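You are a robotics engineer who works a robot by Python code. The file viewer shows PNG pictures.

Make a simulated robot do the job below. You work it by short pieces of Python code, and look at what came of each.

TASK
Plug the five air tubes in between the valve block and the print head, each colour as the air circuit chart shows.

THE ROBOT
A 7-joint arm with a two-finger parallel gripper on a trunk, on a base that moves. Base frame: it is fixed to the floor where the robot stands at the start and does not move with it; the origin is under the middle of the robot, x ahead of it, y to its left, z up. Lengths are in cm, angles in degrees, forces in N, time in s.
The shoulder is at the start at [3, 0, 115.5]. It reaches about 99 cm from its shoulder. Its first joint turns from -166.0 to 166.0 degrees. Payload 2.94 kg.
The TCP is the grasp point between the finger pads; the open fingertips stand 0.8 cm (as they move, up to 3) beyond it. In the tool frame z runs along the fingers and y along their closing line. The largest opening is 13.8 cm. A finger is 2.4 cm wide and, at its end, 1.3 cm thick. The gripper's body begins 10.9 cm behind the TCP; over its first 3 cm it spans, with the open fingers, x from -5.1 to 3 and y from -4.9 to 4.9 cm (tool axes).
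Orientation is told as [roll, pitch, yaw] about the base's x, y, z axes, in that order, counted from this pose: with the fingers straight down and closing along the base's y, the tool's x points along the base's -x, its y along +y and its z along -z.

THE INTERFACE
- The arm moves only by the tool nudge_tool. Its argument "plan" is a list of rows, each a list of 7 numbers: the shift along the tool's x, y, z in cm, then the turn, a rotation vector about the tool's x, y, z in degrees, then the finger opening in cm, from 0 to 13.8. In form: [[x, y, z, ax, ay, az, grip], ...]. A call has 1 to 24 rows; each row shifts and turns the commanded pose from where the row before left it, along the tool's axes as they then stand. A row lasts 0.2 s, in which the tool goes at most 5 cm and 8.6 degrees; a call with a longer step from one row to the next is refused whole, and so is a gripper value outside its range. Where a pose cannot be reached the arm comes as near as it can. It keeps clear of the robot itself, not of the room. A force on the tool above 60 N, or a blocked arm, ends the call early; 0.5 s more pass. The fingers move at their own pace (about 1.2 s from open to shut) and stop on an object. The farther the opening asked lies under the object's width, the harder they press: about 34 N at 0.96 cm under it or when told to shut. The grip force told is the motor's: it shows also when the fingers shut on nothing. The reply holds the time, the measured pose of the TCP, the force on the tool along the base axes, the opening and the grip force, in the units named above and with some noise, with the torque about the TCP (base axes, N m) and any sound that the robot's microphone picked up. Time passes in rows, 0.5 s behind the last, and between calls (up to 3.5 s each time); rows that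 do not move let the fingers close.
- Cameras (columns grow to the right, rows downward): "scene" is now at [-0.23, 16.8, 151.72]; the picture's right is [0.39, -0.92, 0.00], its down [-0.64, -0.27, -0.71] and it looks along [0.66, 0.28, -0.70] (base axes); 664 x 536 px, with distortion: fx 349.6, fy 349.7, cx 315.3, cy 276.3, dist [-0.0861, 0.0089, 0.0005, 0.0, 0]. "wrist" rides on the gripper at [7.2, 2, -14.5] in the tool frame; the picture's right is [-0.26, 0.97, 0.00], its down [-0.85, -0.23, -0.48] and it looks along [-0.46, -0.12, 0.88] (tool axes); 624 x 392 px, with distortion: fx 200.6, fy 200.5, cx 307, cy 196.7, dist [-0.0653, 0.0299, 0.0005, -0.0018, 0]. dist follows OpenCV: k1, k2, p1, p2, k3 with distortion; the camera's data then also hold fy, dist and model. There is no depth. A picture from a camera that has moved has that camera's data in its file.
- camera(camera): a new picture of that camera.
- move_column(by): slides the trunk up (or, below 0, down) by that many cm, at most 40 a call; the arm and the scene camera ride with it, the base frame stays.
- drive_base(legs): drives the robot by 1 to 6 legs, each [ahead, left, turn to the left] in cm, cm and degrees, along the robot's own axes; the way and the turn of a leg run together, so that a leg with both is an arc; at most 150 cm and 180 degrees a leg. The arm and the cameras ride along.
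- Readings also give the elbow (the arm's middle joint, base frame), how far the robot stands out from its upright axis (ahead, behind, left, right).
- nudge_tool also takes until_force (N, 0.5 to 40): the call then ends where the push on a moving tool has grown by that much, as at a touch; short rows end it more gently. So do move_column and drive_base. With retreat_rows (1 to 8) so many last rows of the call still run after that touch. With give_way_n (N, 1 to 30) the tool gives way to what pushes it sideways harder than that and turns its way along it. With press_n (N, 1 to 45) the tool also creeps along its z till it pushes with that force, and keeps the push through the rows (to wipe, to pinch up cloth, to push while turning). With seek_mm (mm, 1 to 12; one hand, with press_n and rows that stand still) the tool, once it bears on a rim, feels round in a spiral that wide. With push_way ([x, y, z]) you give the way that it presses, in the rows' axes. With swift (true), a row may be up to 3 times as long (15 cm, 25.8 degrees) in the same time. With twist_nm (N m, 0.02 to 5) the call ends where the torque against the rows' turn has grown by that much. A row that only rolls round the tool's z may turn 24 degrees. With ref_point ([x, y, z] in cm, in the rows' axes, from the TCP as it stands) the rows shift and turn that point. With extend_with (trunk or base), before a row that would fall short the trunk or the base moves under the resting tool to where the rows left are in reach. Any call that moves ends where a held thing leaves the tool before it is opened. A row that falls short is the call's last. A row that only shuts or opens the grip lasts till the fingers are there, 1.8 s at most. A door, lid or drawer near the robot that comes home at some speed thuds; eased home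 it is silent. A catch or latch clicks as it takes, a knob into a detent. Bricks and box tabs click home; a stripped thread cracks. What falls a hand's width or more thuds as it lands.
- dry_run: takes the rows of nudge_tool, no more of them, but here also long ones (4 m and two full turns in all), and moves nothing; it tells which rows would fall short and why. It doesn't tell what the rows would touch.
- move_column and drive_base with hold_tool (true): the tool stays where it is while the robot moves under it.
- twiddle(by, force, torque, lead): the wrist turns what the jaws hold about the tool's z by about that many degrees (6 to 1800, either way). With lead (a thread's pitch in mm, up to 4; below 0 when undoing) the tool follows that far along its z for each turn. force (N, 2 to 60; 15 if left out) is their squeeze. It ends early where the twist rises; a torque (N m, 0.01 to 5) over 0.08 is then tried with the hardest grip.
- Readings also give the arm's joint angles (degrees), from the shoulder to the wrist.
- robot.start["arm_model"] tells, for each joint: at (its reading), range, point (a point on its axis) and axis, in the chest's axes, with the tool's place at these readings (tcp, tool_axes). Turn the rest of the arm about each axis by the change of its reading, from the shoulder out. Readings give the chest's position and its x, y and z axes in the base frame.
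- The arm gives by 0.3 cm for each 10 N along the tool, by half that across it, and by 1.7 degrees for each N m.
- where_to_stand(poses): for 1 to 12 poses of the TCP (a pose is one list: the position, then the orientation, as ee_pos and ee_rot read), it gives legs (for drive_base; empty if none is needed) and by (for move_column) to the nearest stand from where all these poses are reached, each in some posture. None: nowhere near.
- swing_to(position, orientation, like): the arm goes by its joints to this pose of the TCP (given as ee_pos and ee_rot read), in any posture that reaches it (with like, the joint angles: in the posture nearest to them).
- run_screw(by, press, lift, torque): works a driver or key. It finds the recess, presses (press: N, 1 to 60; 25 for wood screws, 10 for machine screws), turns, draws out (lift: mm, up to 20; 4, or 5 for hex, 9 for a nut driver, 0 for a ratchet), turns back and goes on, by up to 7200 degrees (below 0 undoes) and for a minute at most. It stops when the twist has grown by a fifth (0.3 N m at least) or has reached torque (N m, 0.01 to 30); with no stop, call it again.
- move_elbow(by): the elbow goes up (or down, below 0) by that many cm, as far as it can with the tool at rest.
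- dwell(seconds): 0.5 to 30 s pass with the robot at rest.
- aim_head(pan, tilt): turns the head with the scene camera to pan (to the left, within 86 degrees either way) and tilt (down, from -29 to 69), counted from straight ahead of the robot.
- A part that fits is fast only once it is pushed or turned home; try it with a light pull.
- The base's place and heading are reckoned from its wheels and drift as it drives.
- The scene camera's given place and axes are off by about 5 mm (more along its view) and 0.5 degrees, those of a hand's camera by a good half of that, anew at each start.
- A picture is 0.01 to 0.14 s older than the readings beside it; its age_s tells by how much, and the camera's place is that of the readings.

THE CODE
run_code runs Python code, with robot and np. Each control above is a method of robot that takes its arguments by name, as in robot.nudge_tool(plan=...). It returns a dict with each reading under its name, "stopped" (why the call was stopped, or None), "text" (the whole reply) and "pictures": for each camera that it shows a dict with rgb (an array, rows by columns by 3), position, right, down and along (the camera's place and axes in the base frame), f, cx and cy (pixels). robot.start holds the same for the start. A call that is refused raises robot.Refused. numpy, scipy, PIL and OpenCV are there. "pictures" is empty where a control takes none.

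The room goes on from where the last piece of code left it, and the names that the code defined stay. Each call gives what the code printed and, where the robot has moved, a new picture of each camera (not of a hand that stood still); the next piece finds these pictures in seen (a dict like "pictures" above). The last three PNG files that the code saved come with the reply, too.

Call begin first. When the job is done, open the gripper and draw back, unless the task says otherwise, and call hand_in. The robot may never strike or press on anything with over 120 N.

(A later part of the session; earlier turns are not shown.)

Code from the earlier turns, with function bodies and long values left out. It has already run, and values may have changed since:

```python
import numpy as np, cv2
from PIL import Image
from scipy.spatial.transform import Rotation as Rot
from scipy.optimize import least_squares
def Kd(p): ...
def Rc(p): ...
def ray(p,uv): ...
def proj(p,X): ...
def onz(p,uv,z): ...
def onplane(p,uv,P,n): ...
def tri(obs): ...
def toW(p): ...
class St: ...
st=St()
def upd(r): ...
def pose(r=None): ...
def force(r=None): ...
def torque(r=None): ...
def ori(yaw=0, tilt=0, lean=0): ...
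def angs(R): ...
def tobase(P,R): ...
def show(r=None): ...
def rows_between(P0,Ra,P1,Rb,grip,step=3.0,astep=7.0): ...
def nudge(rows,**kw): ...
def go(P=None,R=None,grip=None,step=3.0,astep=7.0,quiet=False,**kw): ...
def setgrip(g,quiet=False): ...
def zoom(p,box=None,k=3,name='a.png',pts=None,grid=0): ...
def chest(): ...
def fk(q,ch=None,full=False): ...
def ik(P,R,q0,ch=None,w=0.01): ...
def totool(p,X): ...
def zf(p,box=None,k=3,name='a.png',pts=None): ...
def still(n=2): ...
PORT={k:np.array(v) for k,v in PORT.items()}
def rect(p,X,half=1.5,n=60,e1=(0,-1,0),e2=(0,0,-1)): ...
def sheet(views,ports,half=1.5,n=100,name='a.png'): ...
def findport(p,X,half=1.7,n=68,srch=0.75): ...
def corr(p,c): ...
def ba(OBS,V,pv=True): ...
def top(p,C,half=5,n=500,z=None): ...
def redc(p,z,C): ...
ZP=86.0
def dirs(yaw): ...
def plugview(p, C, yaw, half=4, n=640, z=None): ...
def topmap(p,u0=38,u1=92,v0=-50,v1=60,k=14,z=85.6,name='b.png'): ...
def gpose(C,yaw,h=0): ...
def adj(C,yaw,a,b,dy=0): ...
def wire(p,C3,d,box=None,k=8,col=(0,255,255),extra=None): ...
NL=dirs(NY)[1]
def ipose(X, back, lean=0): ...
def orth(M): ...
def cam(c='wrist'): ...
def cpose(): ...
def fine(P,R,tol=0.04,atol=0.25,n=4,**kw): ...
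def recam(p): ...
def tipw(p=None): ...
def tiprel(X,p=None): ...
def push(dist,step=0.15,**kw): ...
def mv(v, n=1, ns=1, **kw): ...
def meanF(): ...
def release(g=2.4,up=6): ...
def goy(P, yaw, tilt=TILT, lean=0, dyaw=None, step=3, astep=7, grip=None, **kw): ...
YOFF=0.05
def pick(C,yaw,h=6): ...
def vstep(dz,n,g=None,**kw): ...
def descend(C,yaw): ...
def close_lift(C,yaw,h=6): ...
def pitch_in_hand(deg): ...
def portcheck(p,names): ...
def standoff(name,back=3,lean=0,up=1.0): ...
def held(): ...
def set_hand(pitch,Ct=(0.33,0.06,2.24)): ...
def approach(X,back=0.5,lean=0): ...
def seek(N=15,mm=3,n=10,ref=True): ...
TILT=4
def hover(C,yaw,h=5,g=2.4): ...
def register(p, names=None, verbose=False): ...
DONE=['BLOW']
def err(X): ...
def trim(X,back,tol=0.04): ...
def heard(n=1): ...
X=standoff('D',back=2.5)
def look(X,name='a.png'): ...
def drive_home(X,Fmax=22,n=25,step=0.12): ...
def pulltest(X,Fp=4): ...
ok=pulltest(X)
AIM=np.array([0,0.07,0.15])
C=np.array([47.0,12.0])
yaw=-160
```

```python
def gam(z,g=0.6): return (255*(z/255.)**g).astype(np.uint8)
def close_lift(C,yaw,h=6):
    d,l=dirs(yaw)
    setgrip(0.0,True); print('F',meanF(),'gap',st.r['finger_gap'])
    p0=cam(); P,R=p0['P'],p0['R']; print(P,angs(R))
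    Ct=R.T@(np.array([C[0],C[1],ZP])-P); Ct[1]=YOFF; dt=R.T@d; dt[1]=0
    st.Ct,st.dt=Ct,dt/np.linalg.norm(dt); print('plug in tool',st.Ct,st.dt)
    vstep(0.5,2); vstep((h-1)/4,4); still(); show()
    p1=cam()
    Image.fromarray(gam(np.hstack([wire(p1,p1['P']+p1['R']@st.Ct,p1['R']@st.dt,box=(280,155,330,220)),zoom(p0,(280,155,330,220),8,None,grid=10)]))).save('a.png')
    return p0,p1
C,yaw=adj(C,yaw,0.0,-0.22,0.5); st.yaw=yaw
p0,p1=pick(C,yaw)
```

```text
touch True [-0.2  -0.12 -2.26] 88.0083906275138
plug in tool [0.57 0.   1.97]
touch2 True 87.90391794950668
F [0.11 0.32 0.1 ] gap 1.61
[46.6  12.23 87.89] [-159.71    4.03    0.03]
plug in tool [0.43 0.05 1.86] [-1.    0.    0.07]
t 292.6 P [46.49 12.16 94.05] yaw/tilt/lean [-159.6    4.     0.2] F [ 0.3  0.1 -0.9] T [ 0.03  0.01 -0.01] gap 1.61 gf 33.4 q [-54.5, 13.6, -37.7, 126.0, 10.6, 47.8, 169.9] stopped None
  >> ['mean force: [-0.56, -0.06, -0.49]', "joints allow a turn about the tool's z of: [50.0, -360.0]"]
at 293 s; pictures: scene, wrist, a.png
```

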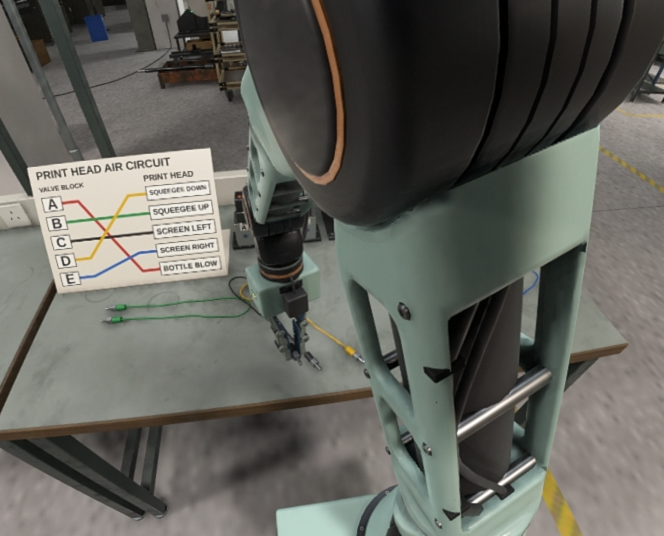

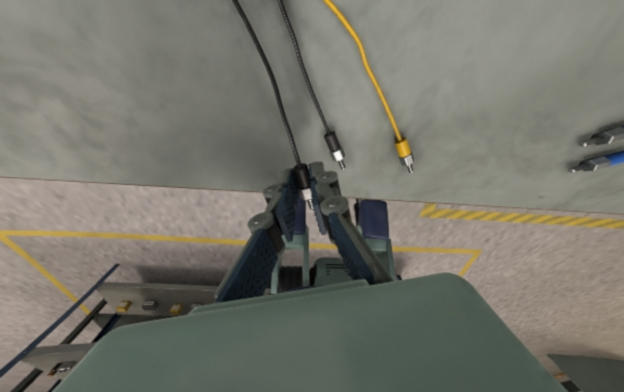

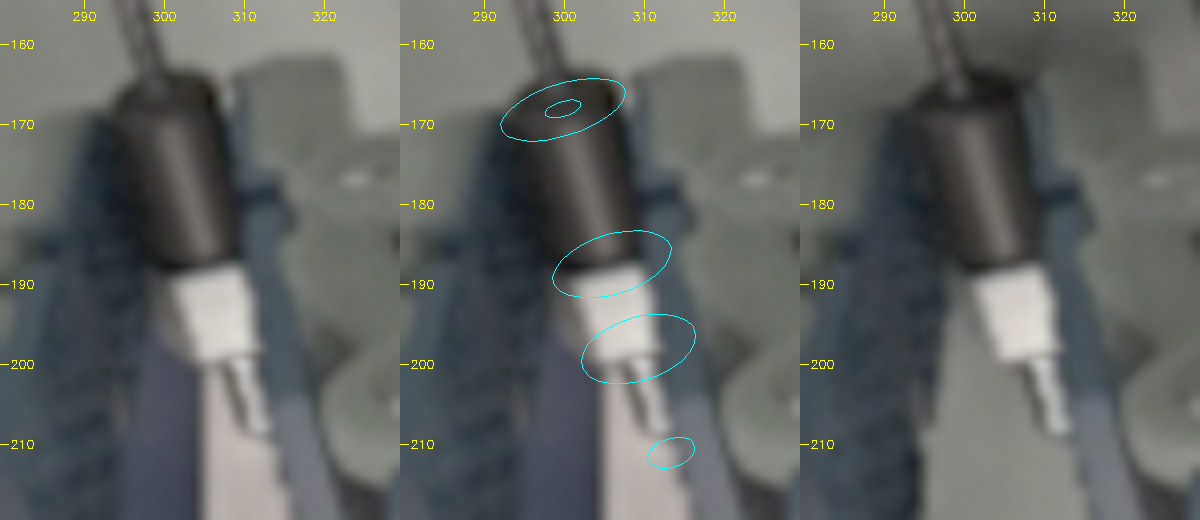

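```python
st.Ct=st.Ct+np.array([0.15,0,0])
def held():
    if not 1.2<st.r['finger_gap']<1.75: raise RuntimeError('plug lost')
def look(X,name='a.png'):
    q=cam(); t,ks=register(q); q['position']=q['position']+t; q['P']=q['P']+t
    print('tip rel',tiprel(X,q),angs(q['R']),ks)
    Image.fromarray(gam(wire(q,q['P']+q['R']@st.Ct,q['R']@st.dt,box=(278,158,330,225),extra=X-AIM))).save(name); return q
def touch(X):
    trim(X,0.5)
    r=push(1.3,step=0.1,until_force=4); print(bool(r['stopped']),force(),heard()); print(meanF(),err(X))
goy((54,9,97),-100,TILT,step=1.5,astep=6); held()
goy((68,12,97),-10,TILT,step=1.5,astep=6); held()
X=standoff('C',back=2.5,up=2); held()
touch(X); q=look(X)
```

```text
t 301.5 P [78.23 13.3  91.51] yaw/tilt/lean [0.3 4.  0.2] F [ 0.1  0.2 -0.8] T [0.01 0.02 0.  ] gap 1.61 gf 34.0 q [-13.5, 51.5, -3.9, 62.0, 2.7, 62.6, 9.9] stopped None
  >> ['mean force: [0.45, 0.13, -0.26]', "joints allow a turn about the tool's z of: [180.0, -200.0]"]
trimmed [-0.48  0.16 -0.09]
True [-0.41  0.28 -0.2 ] []
[-0.58 -0.08 -0.2 ] [-0.03  0.08 -0.15]
tip rel [-0.03  0.08 -0.15] [0.31 3.81 0.19] ['A', 'E']
at 308 s; pictures: scene, wrist, a.png
```

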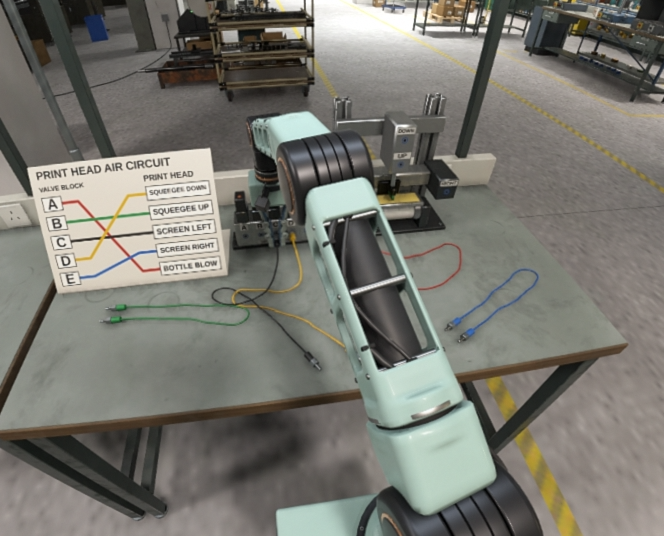

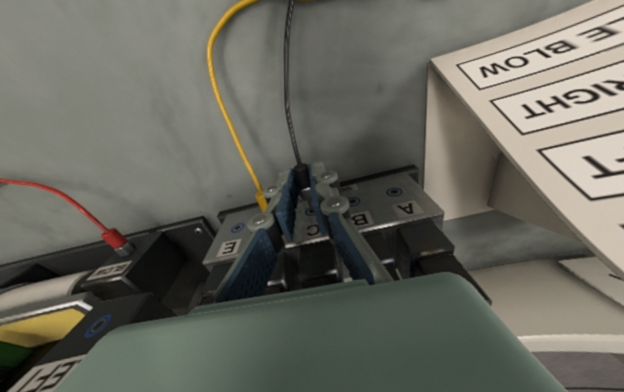

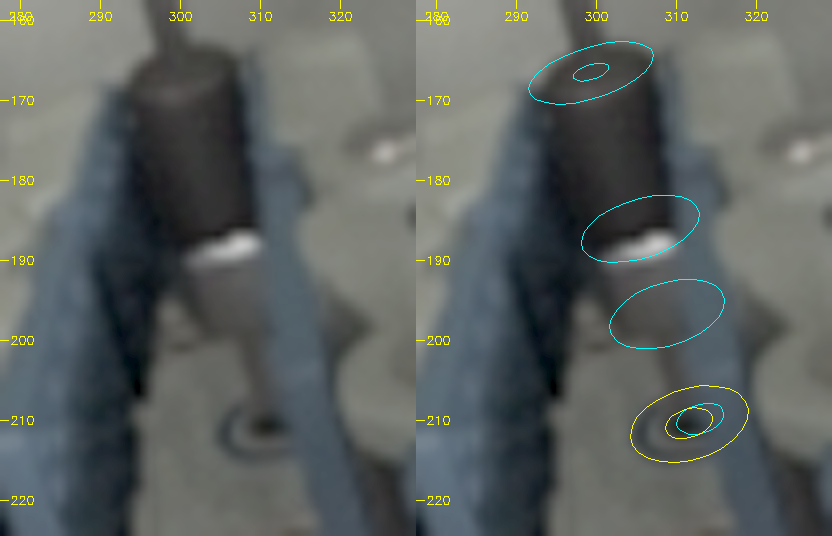

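```python
def drive_home(X,Fmax=27,n=25,step=0.15):
    h=[]
    for i in range(n):
        F=st.F if i else meanF()
        mv((step,np.clip(0.012*F[1],-.05,.05),np.clip(0.012*F[2],-.05,.05)),ns=0); h=heard()
        st.F=F=meanF(); h+=heard()
        if h or F[0]<-Fmax or i%3==0: print(F,err(X),h)
        if h or F[0]<-Fmax: break
    return h
def insert(X):
    r=seek(12,2); h=heard(); e=err(X); print('after seek',e)
    if not h and e[0]>0.4: h=drive_home(X)
    q=look(X); return h
mv((-0.1,-0.08,0.15)); print(err(X))
h=insert(X)
```

```text
[-0.12 -0.05  0.03]
t 314.7 P [81.83 13.18 91.91] yaw/tilt/lean [0.6 2.9 0. ] F [-4.   0.5  1.4] T [0.01 0.   0.01] gap 1.61 gf 33.7 q [-12.1, 60.9, -3.6, 43.2, 2.9, 73.2, 9.5] stopped stopped in row 10: it sank and bears again, or is held from two sides; the commanded pose is now the measured one
  >> ['mean force: [-5.62, -3.6, 0.99]', "joints allow a turn about the tool's z of: [170.0, -190.0]", 'the tool went since the first touch: [0.89, 0.66, 0.34]', 'stopped in row 10: it sank and bears again, or is held from two sides; the commanded pose is now the measured one']
after seek [1.07 0.09 0.36]
[-5.08  0.18  2.38] [1.07 0.08 0.35] []
[-9.09 -0.6   1.98] [1.39 0.03 0.25] ['heard: snap']
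tip rel [1.39 0.03 0.25] [ 0.53  2.46 -0.01] ['E']
at 320 s; pictures: scene, wrist, a.png
```

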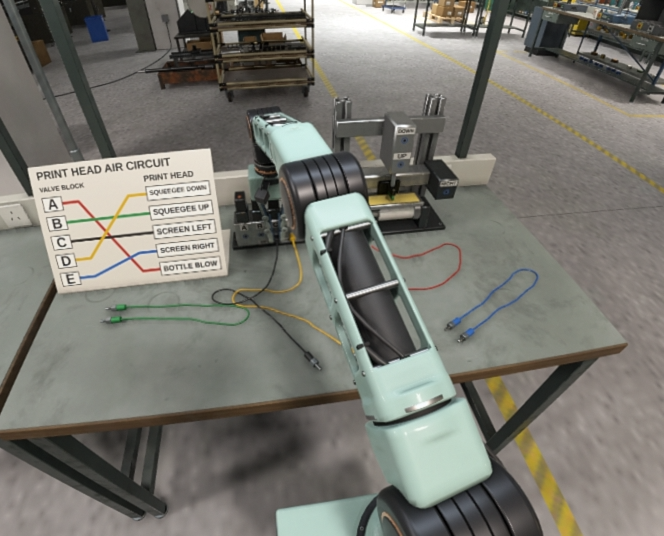

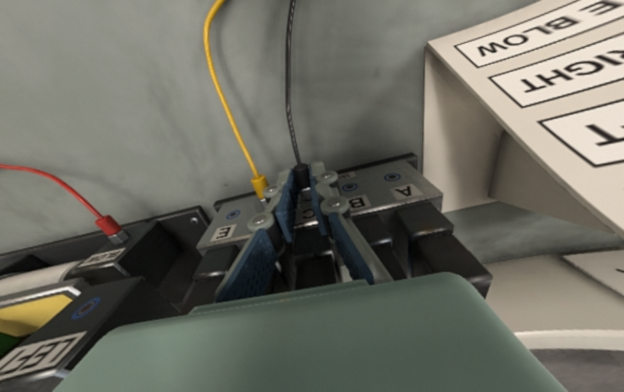

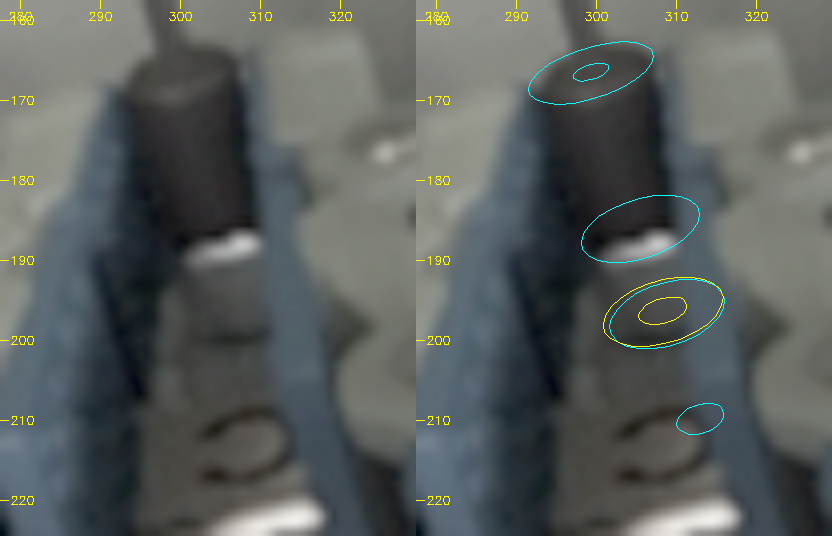

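```python
ok=pulltest(X); print(ok)
AIM=np.array([0,0.07,0.35])
if ok:
    DONE.append('C'); release(up=7)
    goy((58,8,105),0,0); p=cam(); topmap(p,u0=40,u1=86,v0=-30,v1=35,k=16,z=85.7)
```

```text
pull [ 5.   0.3 -0.5] depth 1.39 -> 1.36 []
True
relaxed [ 0.57 -0.01  0.17]
t 331.4 P [81.89 13.1  98.92] yaw/tilt/lean [0.6 3.  0.1] F [-0.  -0.7 -0.1] T [-0.02  0.02  0.03] gap 2.36 gf 0.0 q [-11.8, 58.9, -3.6, 35.6, 2.7, 82.7, 9.6] stopped None
  >> ["joints allow a turn about the tool's z of: [170.0, -190.0]"]
at 334 s; pictures: scene, wrist, b.png
```

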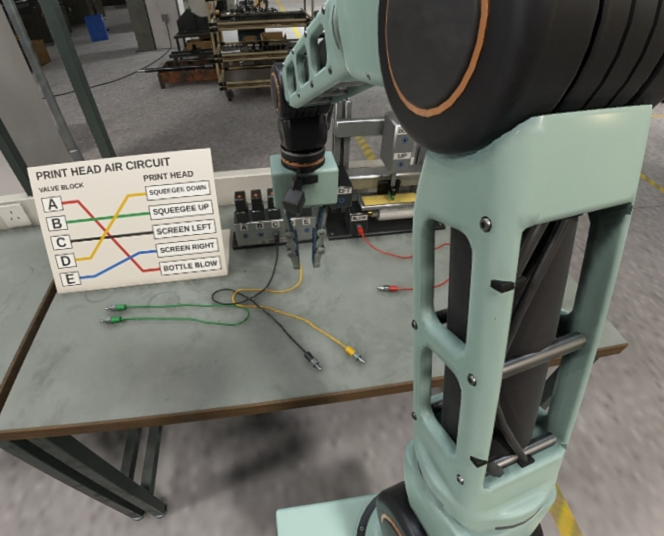

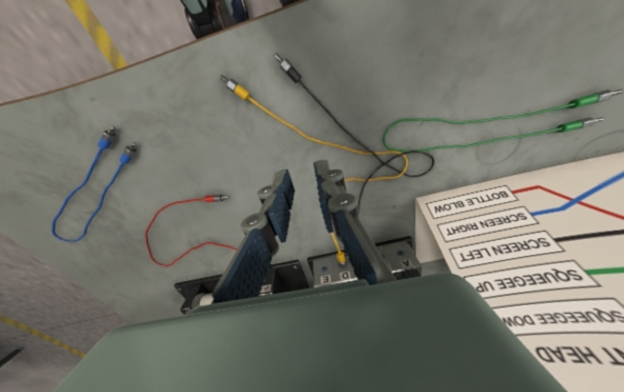

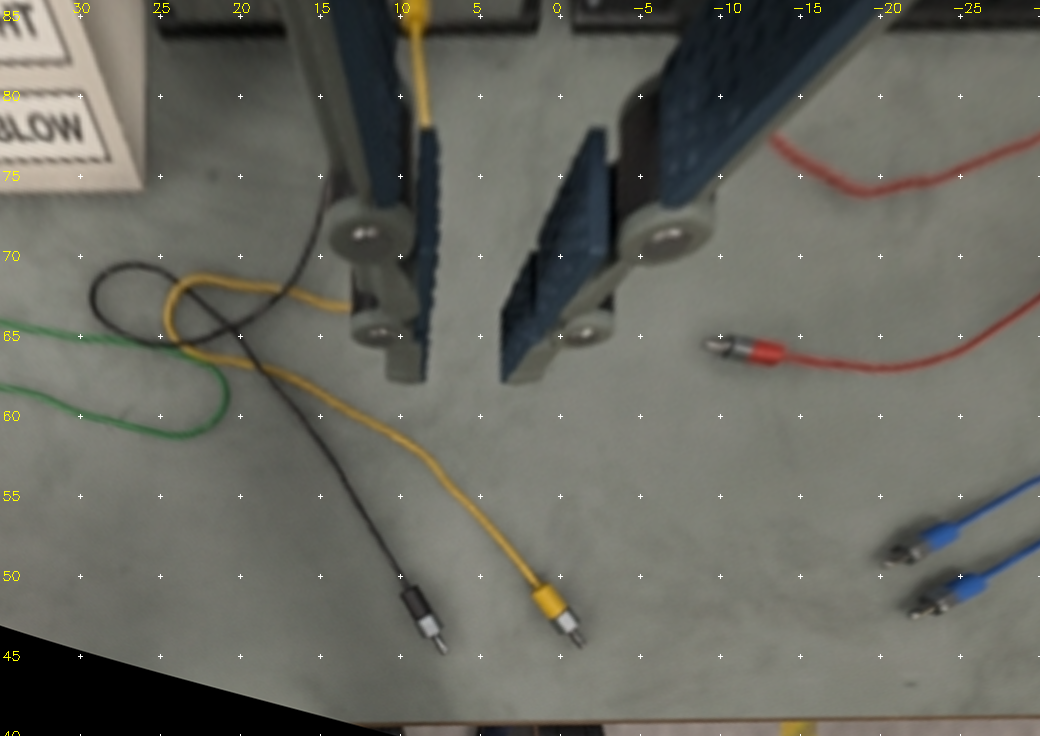

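```python
C=np.array([48.4,9.1]); yaw=-149; TILT=5
goy(gpose(C,yaw,10)[0],yaw,TILT)
p=hover(C,yaw,h=7)
```

```text
t 339.6 P [48.28  8.93 95.29] yaw/tilt/lean [-148.7    5.4   -0.3] F [ 0.4 -0.9 -0.7] T [-0.02 -0.03  0.  ] gap 2.36 gf 0.2 q [-29.3, 11.7, -15.5, 122.8, 2.3, 51.2, 161.5] stopped None
  >> ['mean force: [-0.14, 0.42, -0.24]', "joints allow a turn about the tool's z of: [10.0, -360.0]"]
at 340 s; pictures: scene, wrist, a.png
```

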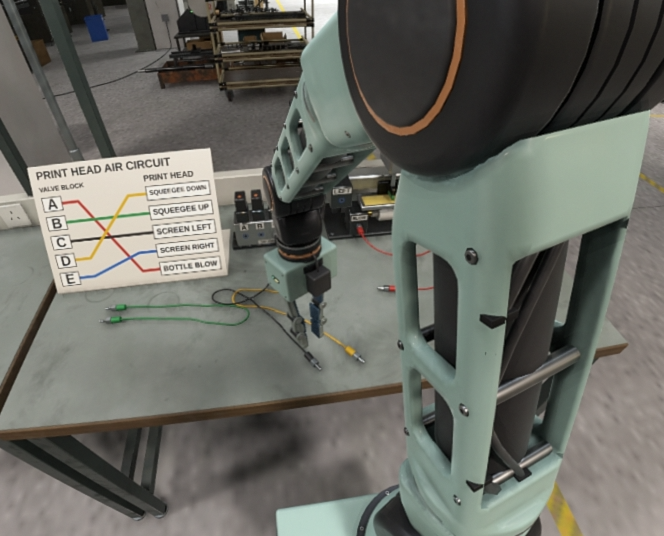

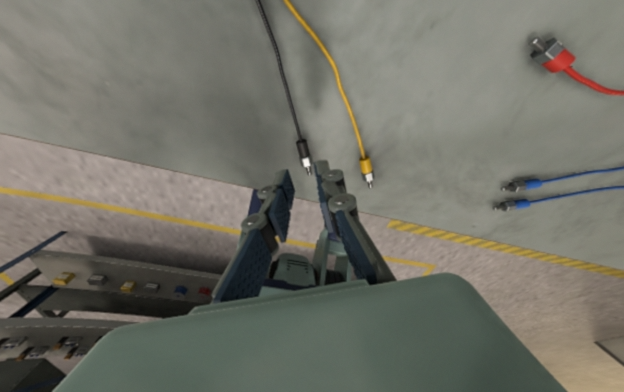

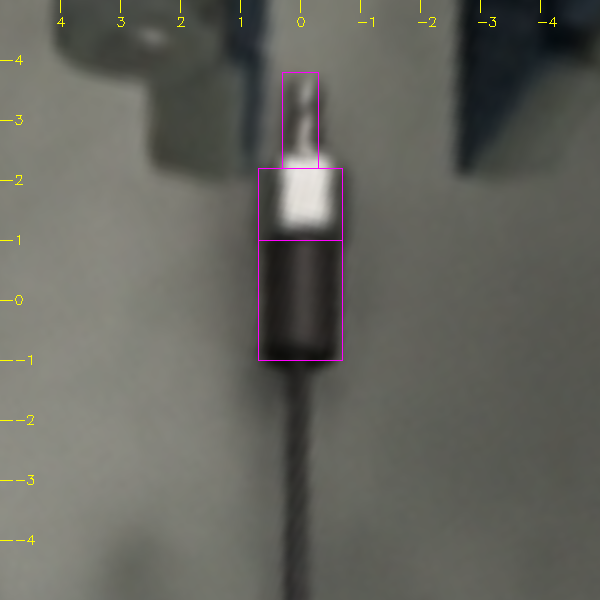

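```python
C,yaw=adj(C,yaw,-0.05,0.0,-1); st.yaw=yaw
p0,p1=pick(C,yaw); held()
st.Ct=st.Ct+np.array([0.15,0,0])
goy((56,5,100),-90,TILT,step=1.5,astep=6); held()
goy((64,2,102),-10,TILT,step=1.5,astep=6); held()
r=upd(robot.move_column(by=10,hold_tool=True)); show(); held()
P,R=ipose(PORT['LEFT']+AIM,-1.6); a=angs(R); print(goy(P,*a,dry=True), ik(P,R,st.r['joint angles']))
```

```text
touch True [ 0.05  0.2  -2.29] 87.98406795457595
plug in tool [0.23 0.19 1.97]
touch2 True 87.9649359468845
F [ 0.25 -0.04  0.02] gap 1.61
[48.24  9.02 87.79] [-149.85    4.96    0.1 ]
plug in tool [0.38 0.05 1.77] [-1.    0.    0.09]
t 350.8 P [48.32  9.18 93.88] yaw/tilt/lean [-149.8    4.9    0.1] F [-0.3 -0.2  0. ] T [ 0.03 -0.02  0.  ] gap 1.61 gf 31.3 q [-30.1, 13.0, -16.0, 124.0, 2.9, 48.3, 162.4] stopped None
  >> ['mean force: [0.01, -0.04, -0.3]', "joints allow a turn about the tool's z of: [10.0, -350.0]"]
t 358.7 P [ 63.86   1.91 102.05] yaw/tilt/lean [-10.2   4.9  -0.4] F [ 0.7 -0.1 -0.3] T [ 0.01 -0.01  0.  ] gap 1.61 gf 31.9 q [-2.4, 26.9, 0.3, 105.2, -2.4, 43.2, 14.9] stopped None
every row is in reach (array([ 4.76, 57.74,  2.74, 52.41, -2.22, 64.93, -2.67]), np.float64(0.00017071550506124548))
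at 359 s; pictures: scene, wrist, a.png
```

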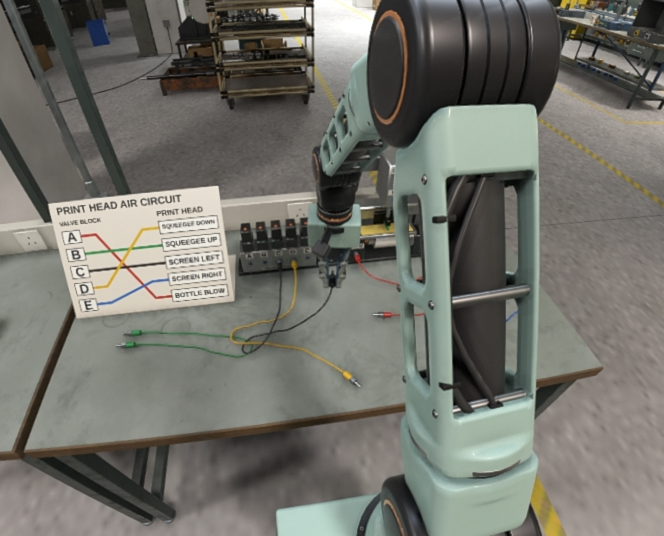

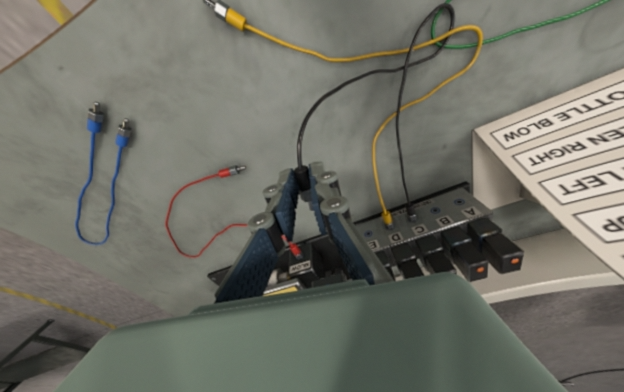

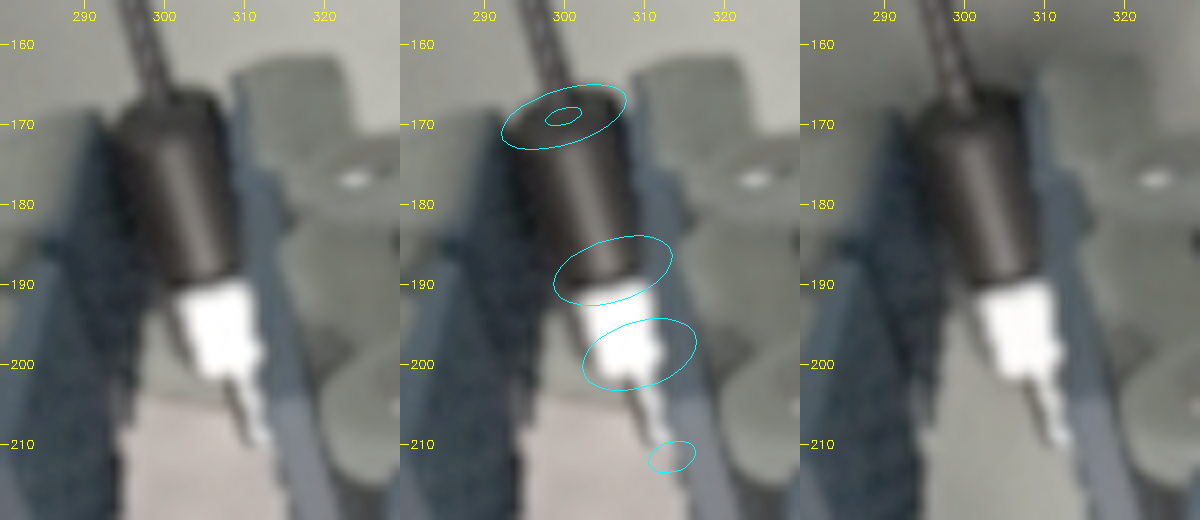

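```python
st.Ct=np.array([0.46,0.05,1.85])
X=PORT['LEFT']+AIM
P,R=ipose(X,3); a=angs(R)
goy(P+1.6*NL,*a,step=1.5); still(); q=cam(); print(register(q)); portcheck(q,['LEFT','A','B','E','RIGHT','UP'])
X=standoff('LEFT',back=2.5,up=0); held()
touch(X); q=look(X)
```

```text
(array([ 0.11, -0.03,  0.06]), ['E'])
LEFT [ 0.   -0.05 -0.19] 0.12; A [ 0.    0.17 -0.31] 0.13; B [ 0.    0.15 -0.3 ] 0.13; E [ 0.    0.08 -0.25] 0.08; 
t 364.1 P [78.36 -3.79 99.84] yaw/tilt/lean [ 0.2  4.9 -0.1] F [-0.2  0.6 -0.1] T [ 0.01 -0.02  0.  ] gap 1.61 gf 31.2 q [5.8, 49.5, 3.3, 68.2, -2.6, 57.5, -2.4] stopped None
  >> ['mean force: [-0.16, -0.01, -0.16]', "joints allow a turn about the tool's z of: [200.0, -190.0]"]
trimmed [-0.46 -0.07  0.  ]
True [-0.01  3.52 -1.1 ] []
[-0.14  2.28 -0.64] [ 0.19 -0.07  0.11]
tip rel [ 0.19 -0.07  0.11] [0.59 4.89 0.25] []
at 374 s; pictures: scene, wrist, a.png
```

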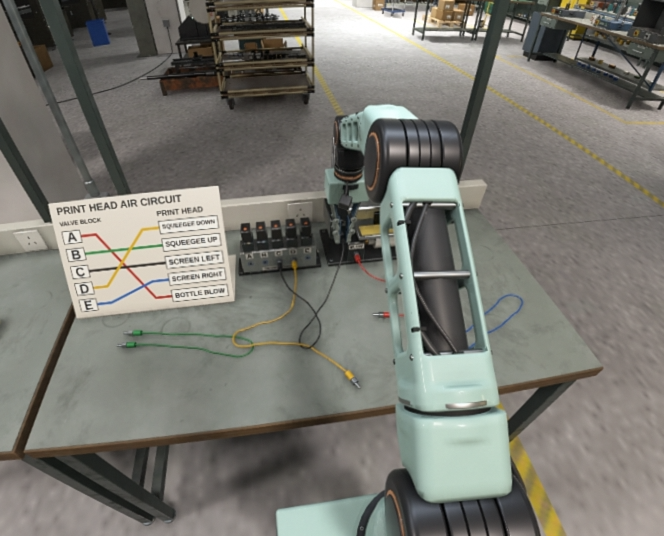

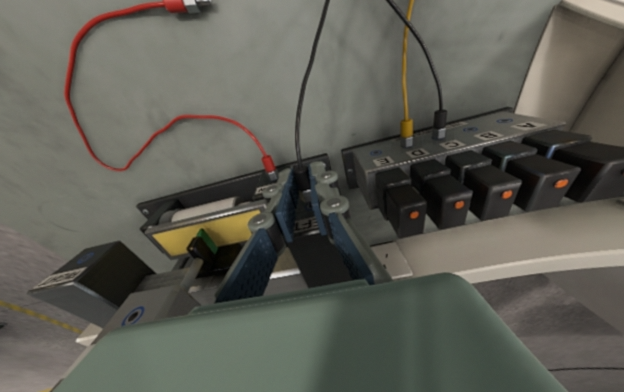

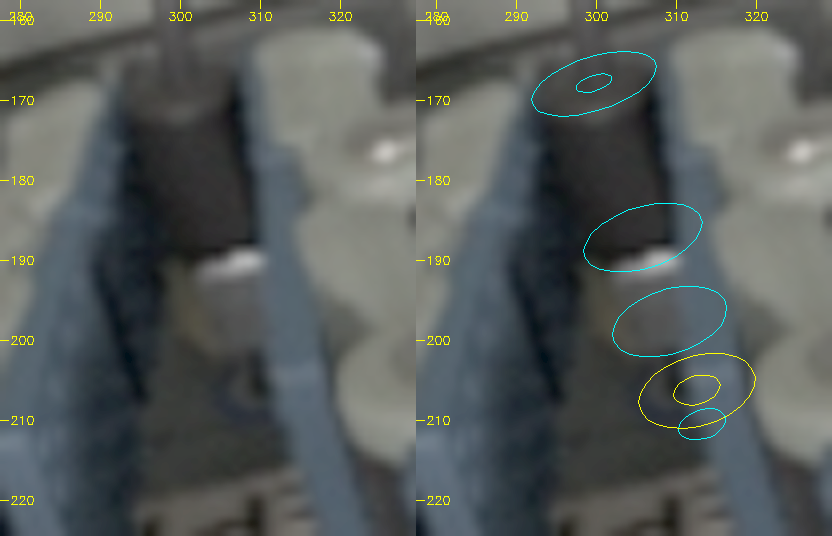

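```python
mv((0,0.05,0),ns=0)
h=drive_home(X); q=look(X)
if h:
    ok=pulltest(X); print(ok)
    if ok:
        DONE.append('LEFT'); release(up=7)
        goy((62,5,110),0,0); p=cam(); topmap(p,u0=40,u1=86,v0=-30,v1=60,k=16,z=85.7)
```

```text
[-3.93  1.87  0.69] [0.27 0.11 0.1 ] []
[-4.25  0.33  0.85] [ 0.62 -0.04  0.06] []
[-9.51  1.04  1.14] [0.83 0.01 0.02] []
[-8.88  0.02 -0.35] [1.28 0.02 0.04] ['heard: snap']
tip rel [1.28 0.02 0.04] [0.3  4.19 0.19] []
pull [ 4.57 -1.45 -2.48] depth 1.28 -> 1.2 []
True
relaxed [ 0.11 -0.48 -2.17]
t 397.8 P [ 81.48  -3.59 107.22] yaw/tilt/lean [0.3 5.2 0. ] F [ 0.3  0.5 -0.5] T [-0.01 -0.   -0.04] gap 2.43 gf 0.0 q [5.1, 51.5, 3.3, 52.2, -2.3, 71.2, -2.5] stopped None
  >> ["joints allow a turn about the tool's z of: [190.0, -180.0]"]
at 400 s; pictures: scene, wrist, a.png, b.png
```

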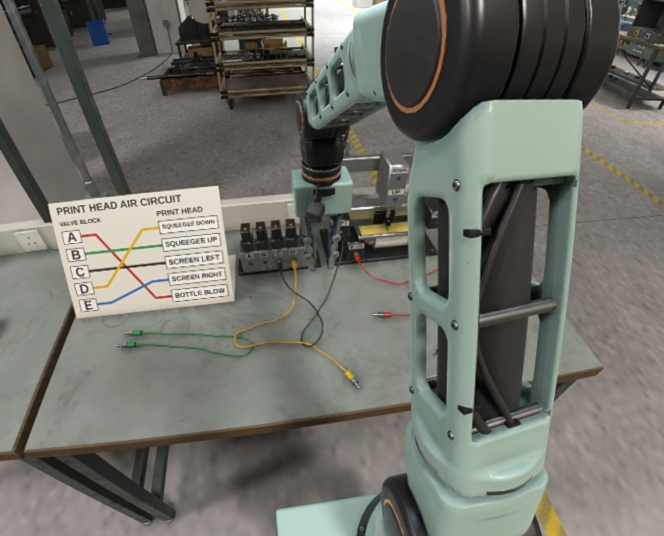

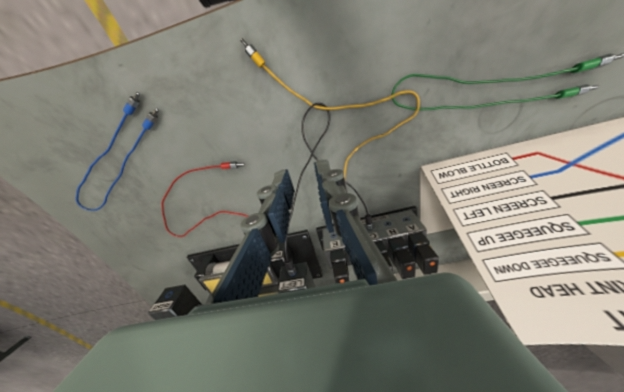

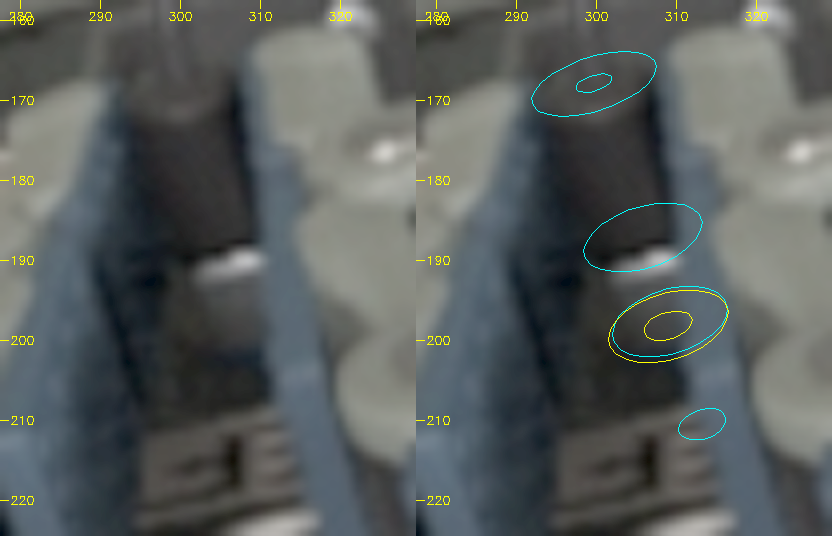

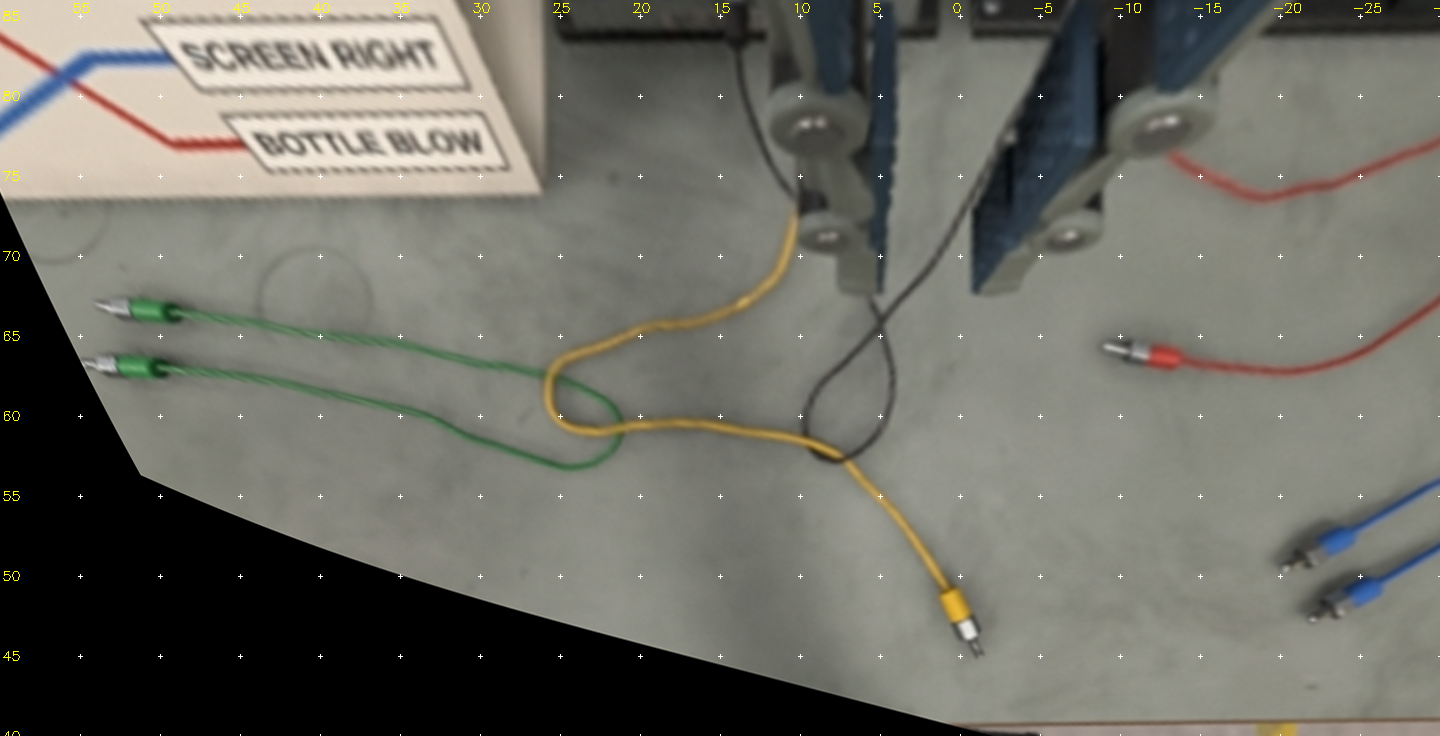

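```python
goy((56,12,108),30,5)
r=upd(robot.drive_base(legs=[[0,14,0]])); show(); print(st.r['robot x, y, heading'],chest()[0])
r=upd(robot.move_column(by=-5,hold_tool=True))
C=np.array([63.1,51.3]); yaw=88
print(goy(gpose(C,yaw,10)[0],yaw,TILT,dry=True))
goy(gpose(C,yaw,12)[0]-[4,5,0],yaw,TILT)
p=hover(C,yaw,h=7)
```

```text
t 403.3 P [ 55.89  26.11 108.01] yaw/tilt/lean [29.6  5.1  0.2] F [ 0.2 -0.5 -0.6] T [ 0.01 -0.03 -0.01] gap 2.43 gf 0.2 q [-3.8, 13.6, 12.5, 114.2, -2.1, 47.7, -12.1] stopped None
[0.8, 17.44, 34.6] [ 10.89  14.01 119.49]
every row is in reach
t 408.5 P [63.22 51.62 95.26] yaw/tilt/lean [87.9  5.   0.1] F [ 0.5 -0.2 -0.3] T [-0.03 -0.02  0.02] gap 2.43 gf 0.0 q [-21.6, 48.7, 23.2, 73.4, -15.7, 58.1, -42.6] stopped None
  >> ['mean force: [-0.62, 0.37, 0.01]', "joints allow a turn about the tool's z of: [250.0, -150.0]"]
at 409 s; pictures: scene, wrist, a.png
```

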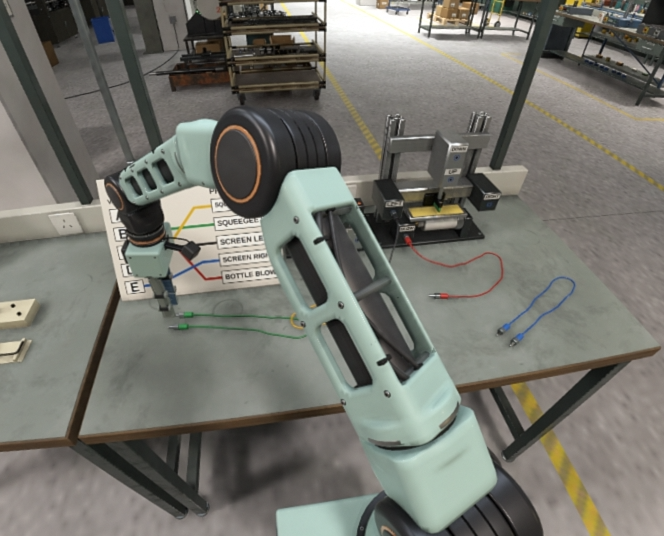

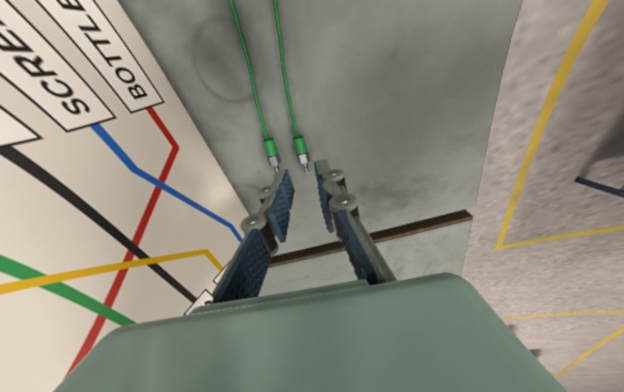

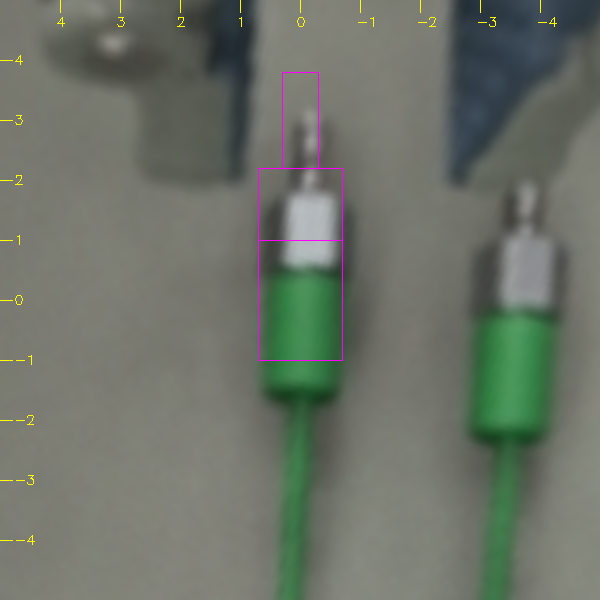

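```python
C,yaw=adj(C,yaw,-0.65,-0.04,-2); st.yaw=yaw
p0,p1=pick(C,yaw); held()
st.Ct=st.Ct+np.array([0.15,0,0])
goy((61,36,97),60,TILT,step=1.5,astep=6); held()
goy((66,18,96),5,TILT,step=1.5,astep=6); held()
goy((74,17.3,93),0.5,TILT,step=1.5,astep=6); still(); show()
q=cam(); print(register(q)); portcheck(q,['A','B','E','RIGHT','UP'])
```

```text
touch True [ 0.14 -0.   -2.24] 88.03300545498564
plug in tool [0.38 0.18 2.01]
touch2 True 87.9826686470825
F [ 0.11 -0.39 -0.12] gap 1.59
[63.09 50.72 87.94] [86.07  5.37  0.17]
plug in tool [0.25 0.05 1.93] [-1.    0.    0.09]
t 419.7 P [63.28 50.7  93.97] yaw/tilt/lean [86.2  4.9  0.1] F [-0.9  0.5 -1.3] T [ 0.03 -0.02 -0.01] gap 1.59 gf 33.6 q [-21.1, 48.9, 22.4, 75.1, -15.5, 56.0, -41.5] stopped None
  >> ['mean force: [0.14, -0.26, -0.18]', "joints allow a turn about the tool's z of: [250.0, -150.0]"]
t 427.4 P [73.93 17.21 93.16] yaw/tilt/lean [0.9 5.1 0. ] F [ 0.4 -0.5  0.1] T [ 0.02 -0.05  0.  ] gap 1.59 gf 34.0 q [-2.9, 44.2, -0.1, 81.8, -0.2, 48.8, 2.3] stopped None
  >> ['mean force: [-0.27, 0.04, -0.14]', "joints allow a turn about the tool's z of: [200.0, -210.0]"]
(array([0.07, 0.18, 0.05]), ['B'])
B [ 0.   -0.2  -0.12] 0.1; E [ 0.   -0.38 -0.16] 0.18;
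at 427 s; pictures: scene, wrist, a.png
```

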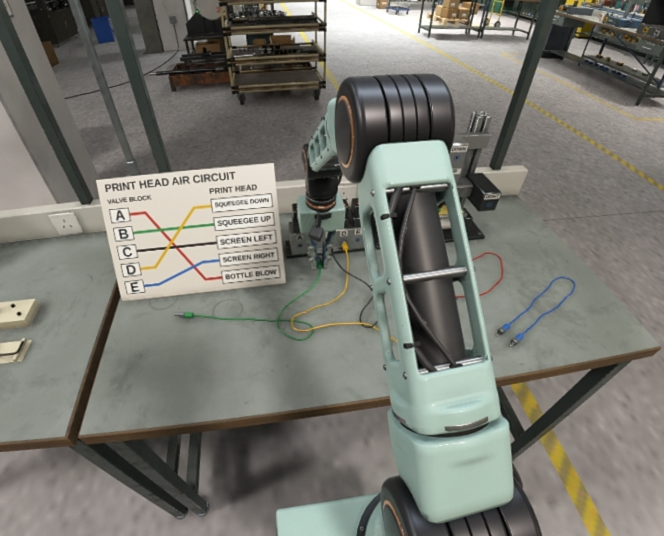

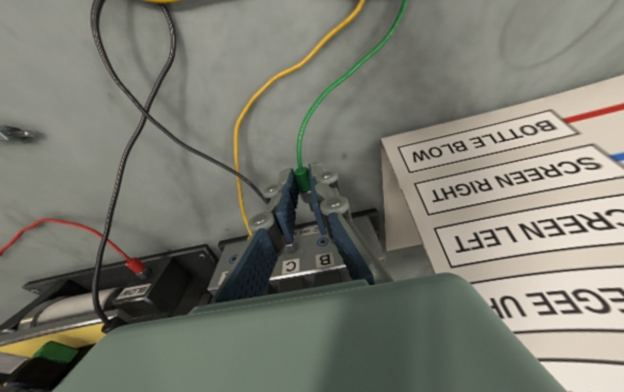

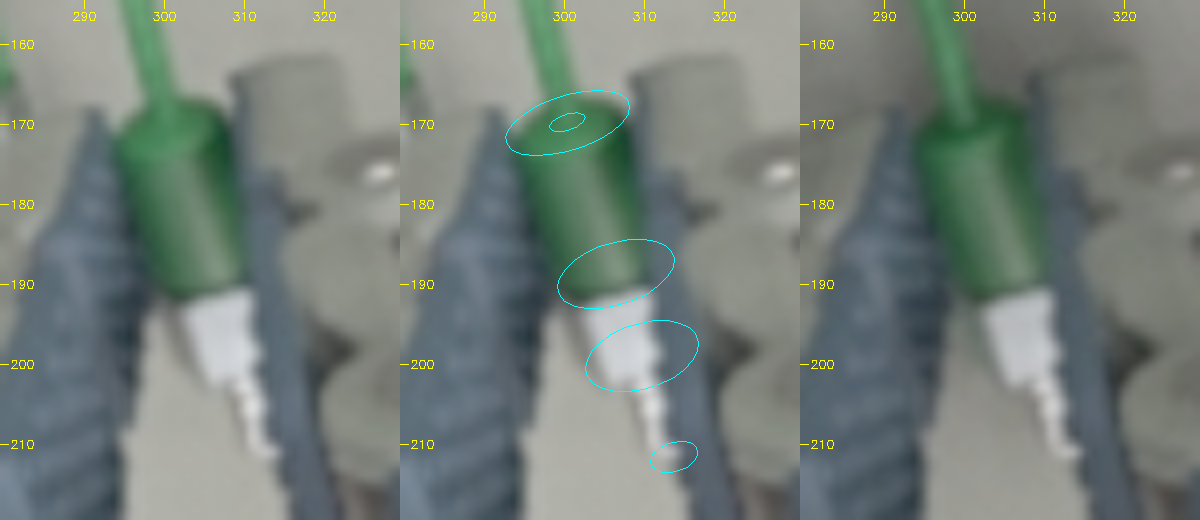

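```python
st.Ct=np.array([0.29,0.05,1.85])
def remap(views):
    obs=[]
    for q in views:
        for k in PORT:
            if k in DONE: continue
            u=proj(q,PORT[k])
            if not(8<u[0]<616 and 8<u[1]<275) or np.dot(PORT[k]-q['position'],q['along'])<3: continue
            d=findport(q,PORT[k],srch=0.75)
            if d and d['q']<0.15 and d['blue']>6: obs.append((q,k,d['uv']))
    c=np.mean([PORT[k] for _,k,_ in obs],0)
    T=lambda x,Xp:c+Rot.from_euler('z',x[3],degrees=True).apply(Xp-c)+x[:3]
    f=lambda x:np.r_[np.ravel([(proj(q,T(x,PORT[k]))-uv)/0.4 for q,k,uv in obs]),x[:2]/0.4,x[2]/0.08,x[3]/0.2]
    o=least_squares(f,np.zeros(4),loss='soft_l1'); print('remap',o.x,[k for _,k,_ in obs],'rms',o.fun[:-4].std()*0.4)
    for k in PORT: PORT[k]=T(o.x,PORT[k])
vs=[]
for P,a in [((73,19,93),(0.5,22)),((74,12,94),(0.5,22)),((76,14,93),(0.5,8))]:
    goy(P,*a,step=1.5); still(); vs.append(cam())
remap(vs); held()
X=standoff('B',back=2.5,up=1.5); held()
touch(X); q=look(X)
```

```text
remap [-0.13 -0.17 -0.04 -0.02] ['B', 'E', 'A', 'B', 'A'] rms 0.21799726685541188
t 435.3 P [77.94 17.07 91.56] yaw/tilt/lean [0.6 4.9 0.1] F [0.1 0.3 0.2] T [ 0.02 -0.01 -0.03] gap 1.59 gf 33.6 q [-1.9, 51.6, 1.1, 70.4, -1.3, 53.1, 3.0] stopped None
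  >> ['mean force: [0.16, 0.17, -0.09]', "joints allow a turn about the tool's z of: [200.0, -200.0]"]
trimmed [-0.6   0.08  0.12]
True [-0.92 -0.46 -0.1 ] []
[-0.56 -0.49 -0.1 ] [ 0.34 -0.01  0.14]
tip rel [ 0.34 -0.01  0.14] [0.55 4.91 0.05] ['E']
at 443 s; pictures: scene, wrist, a.png
```

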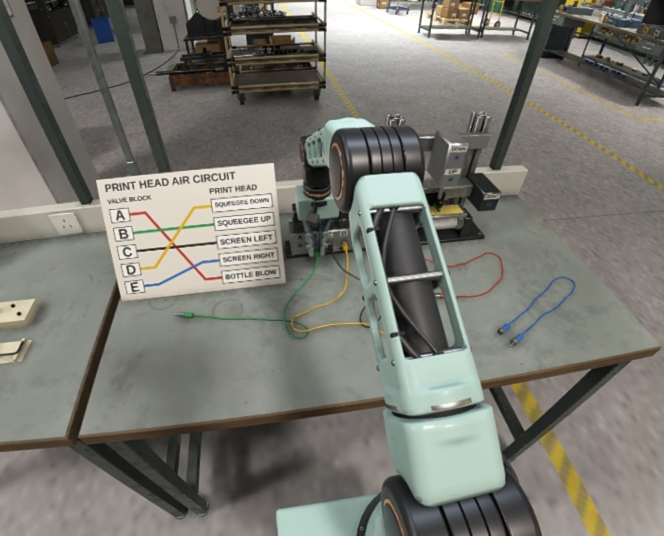

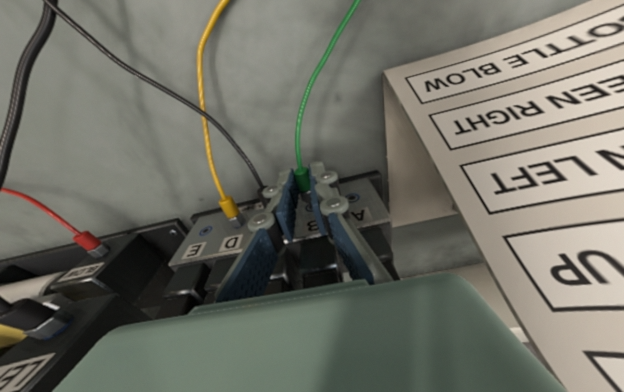

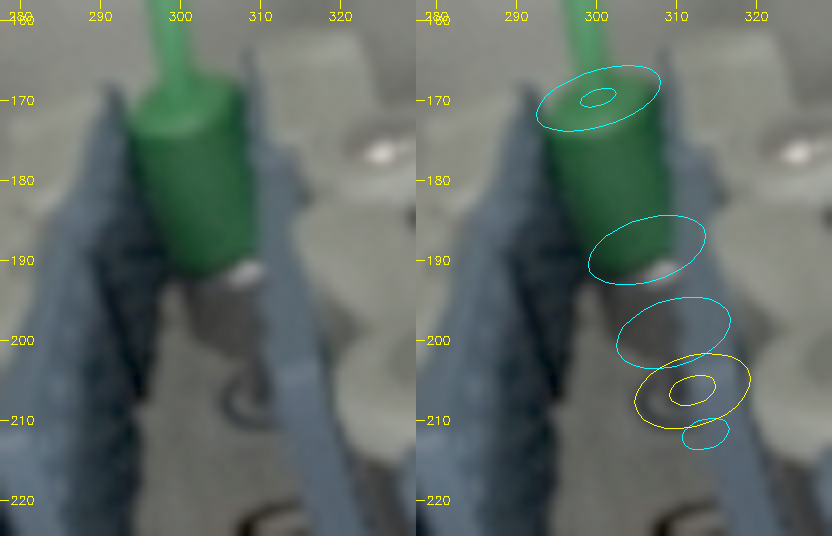

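```python
def finish(name,X):
    h=drive_home(X); q=look(X)
    if h:
        ok=pulltest(X); print(ok)
        if ok:
            DONE.append(name); release(up=7); return True
    return False
if finish('B',X):
    goy((60,24,110),0,0); p=cam(); topmap(p,u0=40,u1=86,v0=-30,v1=60,k=16,z=85.7)
```

```text
[-3.09 -1.02  2.22] [ 0.36 -0.06  0.07] []
[-5.26 -0.95  1.21] [ 0.77 -0.02  0.1 ] []
[-10.93  -0.62   1.34] [0.95 0.02 0.15] []
[-8.7   0.62  1.76] [1.32 0.04 0.17] ['heard: snap']
tip rel [1.32 0.04 0.17] [0.66 4.34 0.13] ['E']
pull [ 5.44 -0.64 -3.28] depth 1.32 -> 1.3 []
True
relaxed [ 2.83 -0.12 -0.06]
t 466.7 P [80.99 16.91 98.7 ] yaw/tilt/lean [0.8 5.1 0. ] F [0.  0.6 0.3] T [ 0.    0.02 -0.03] gap 2.38 gf 0.1 q [-1.7, 52.3, 1.2, 56.7, -1.2, 66.0, 2.4] stopped None
  >> ["joints allow a turn about the tool's z of: [190.0, -190.0]"]
at 469 s; pictures: scene, wrist, a.png, b.png
```

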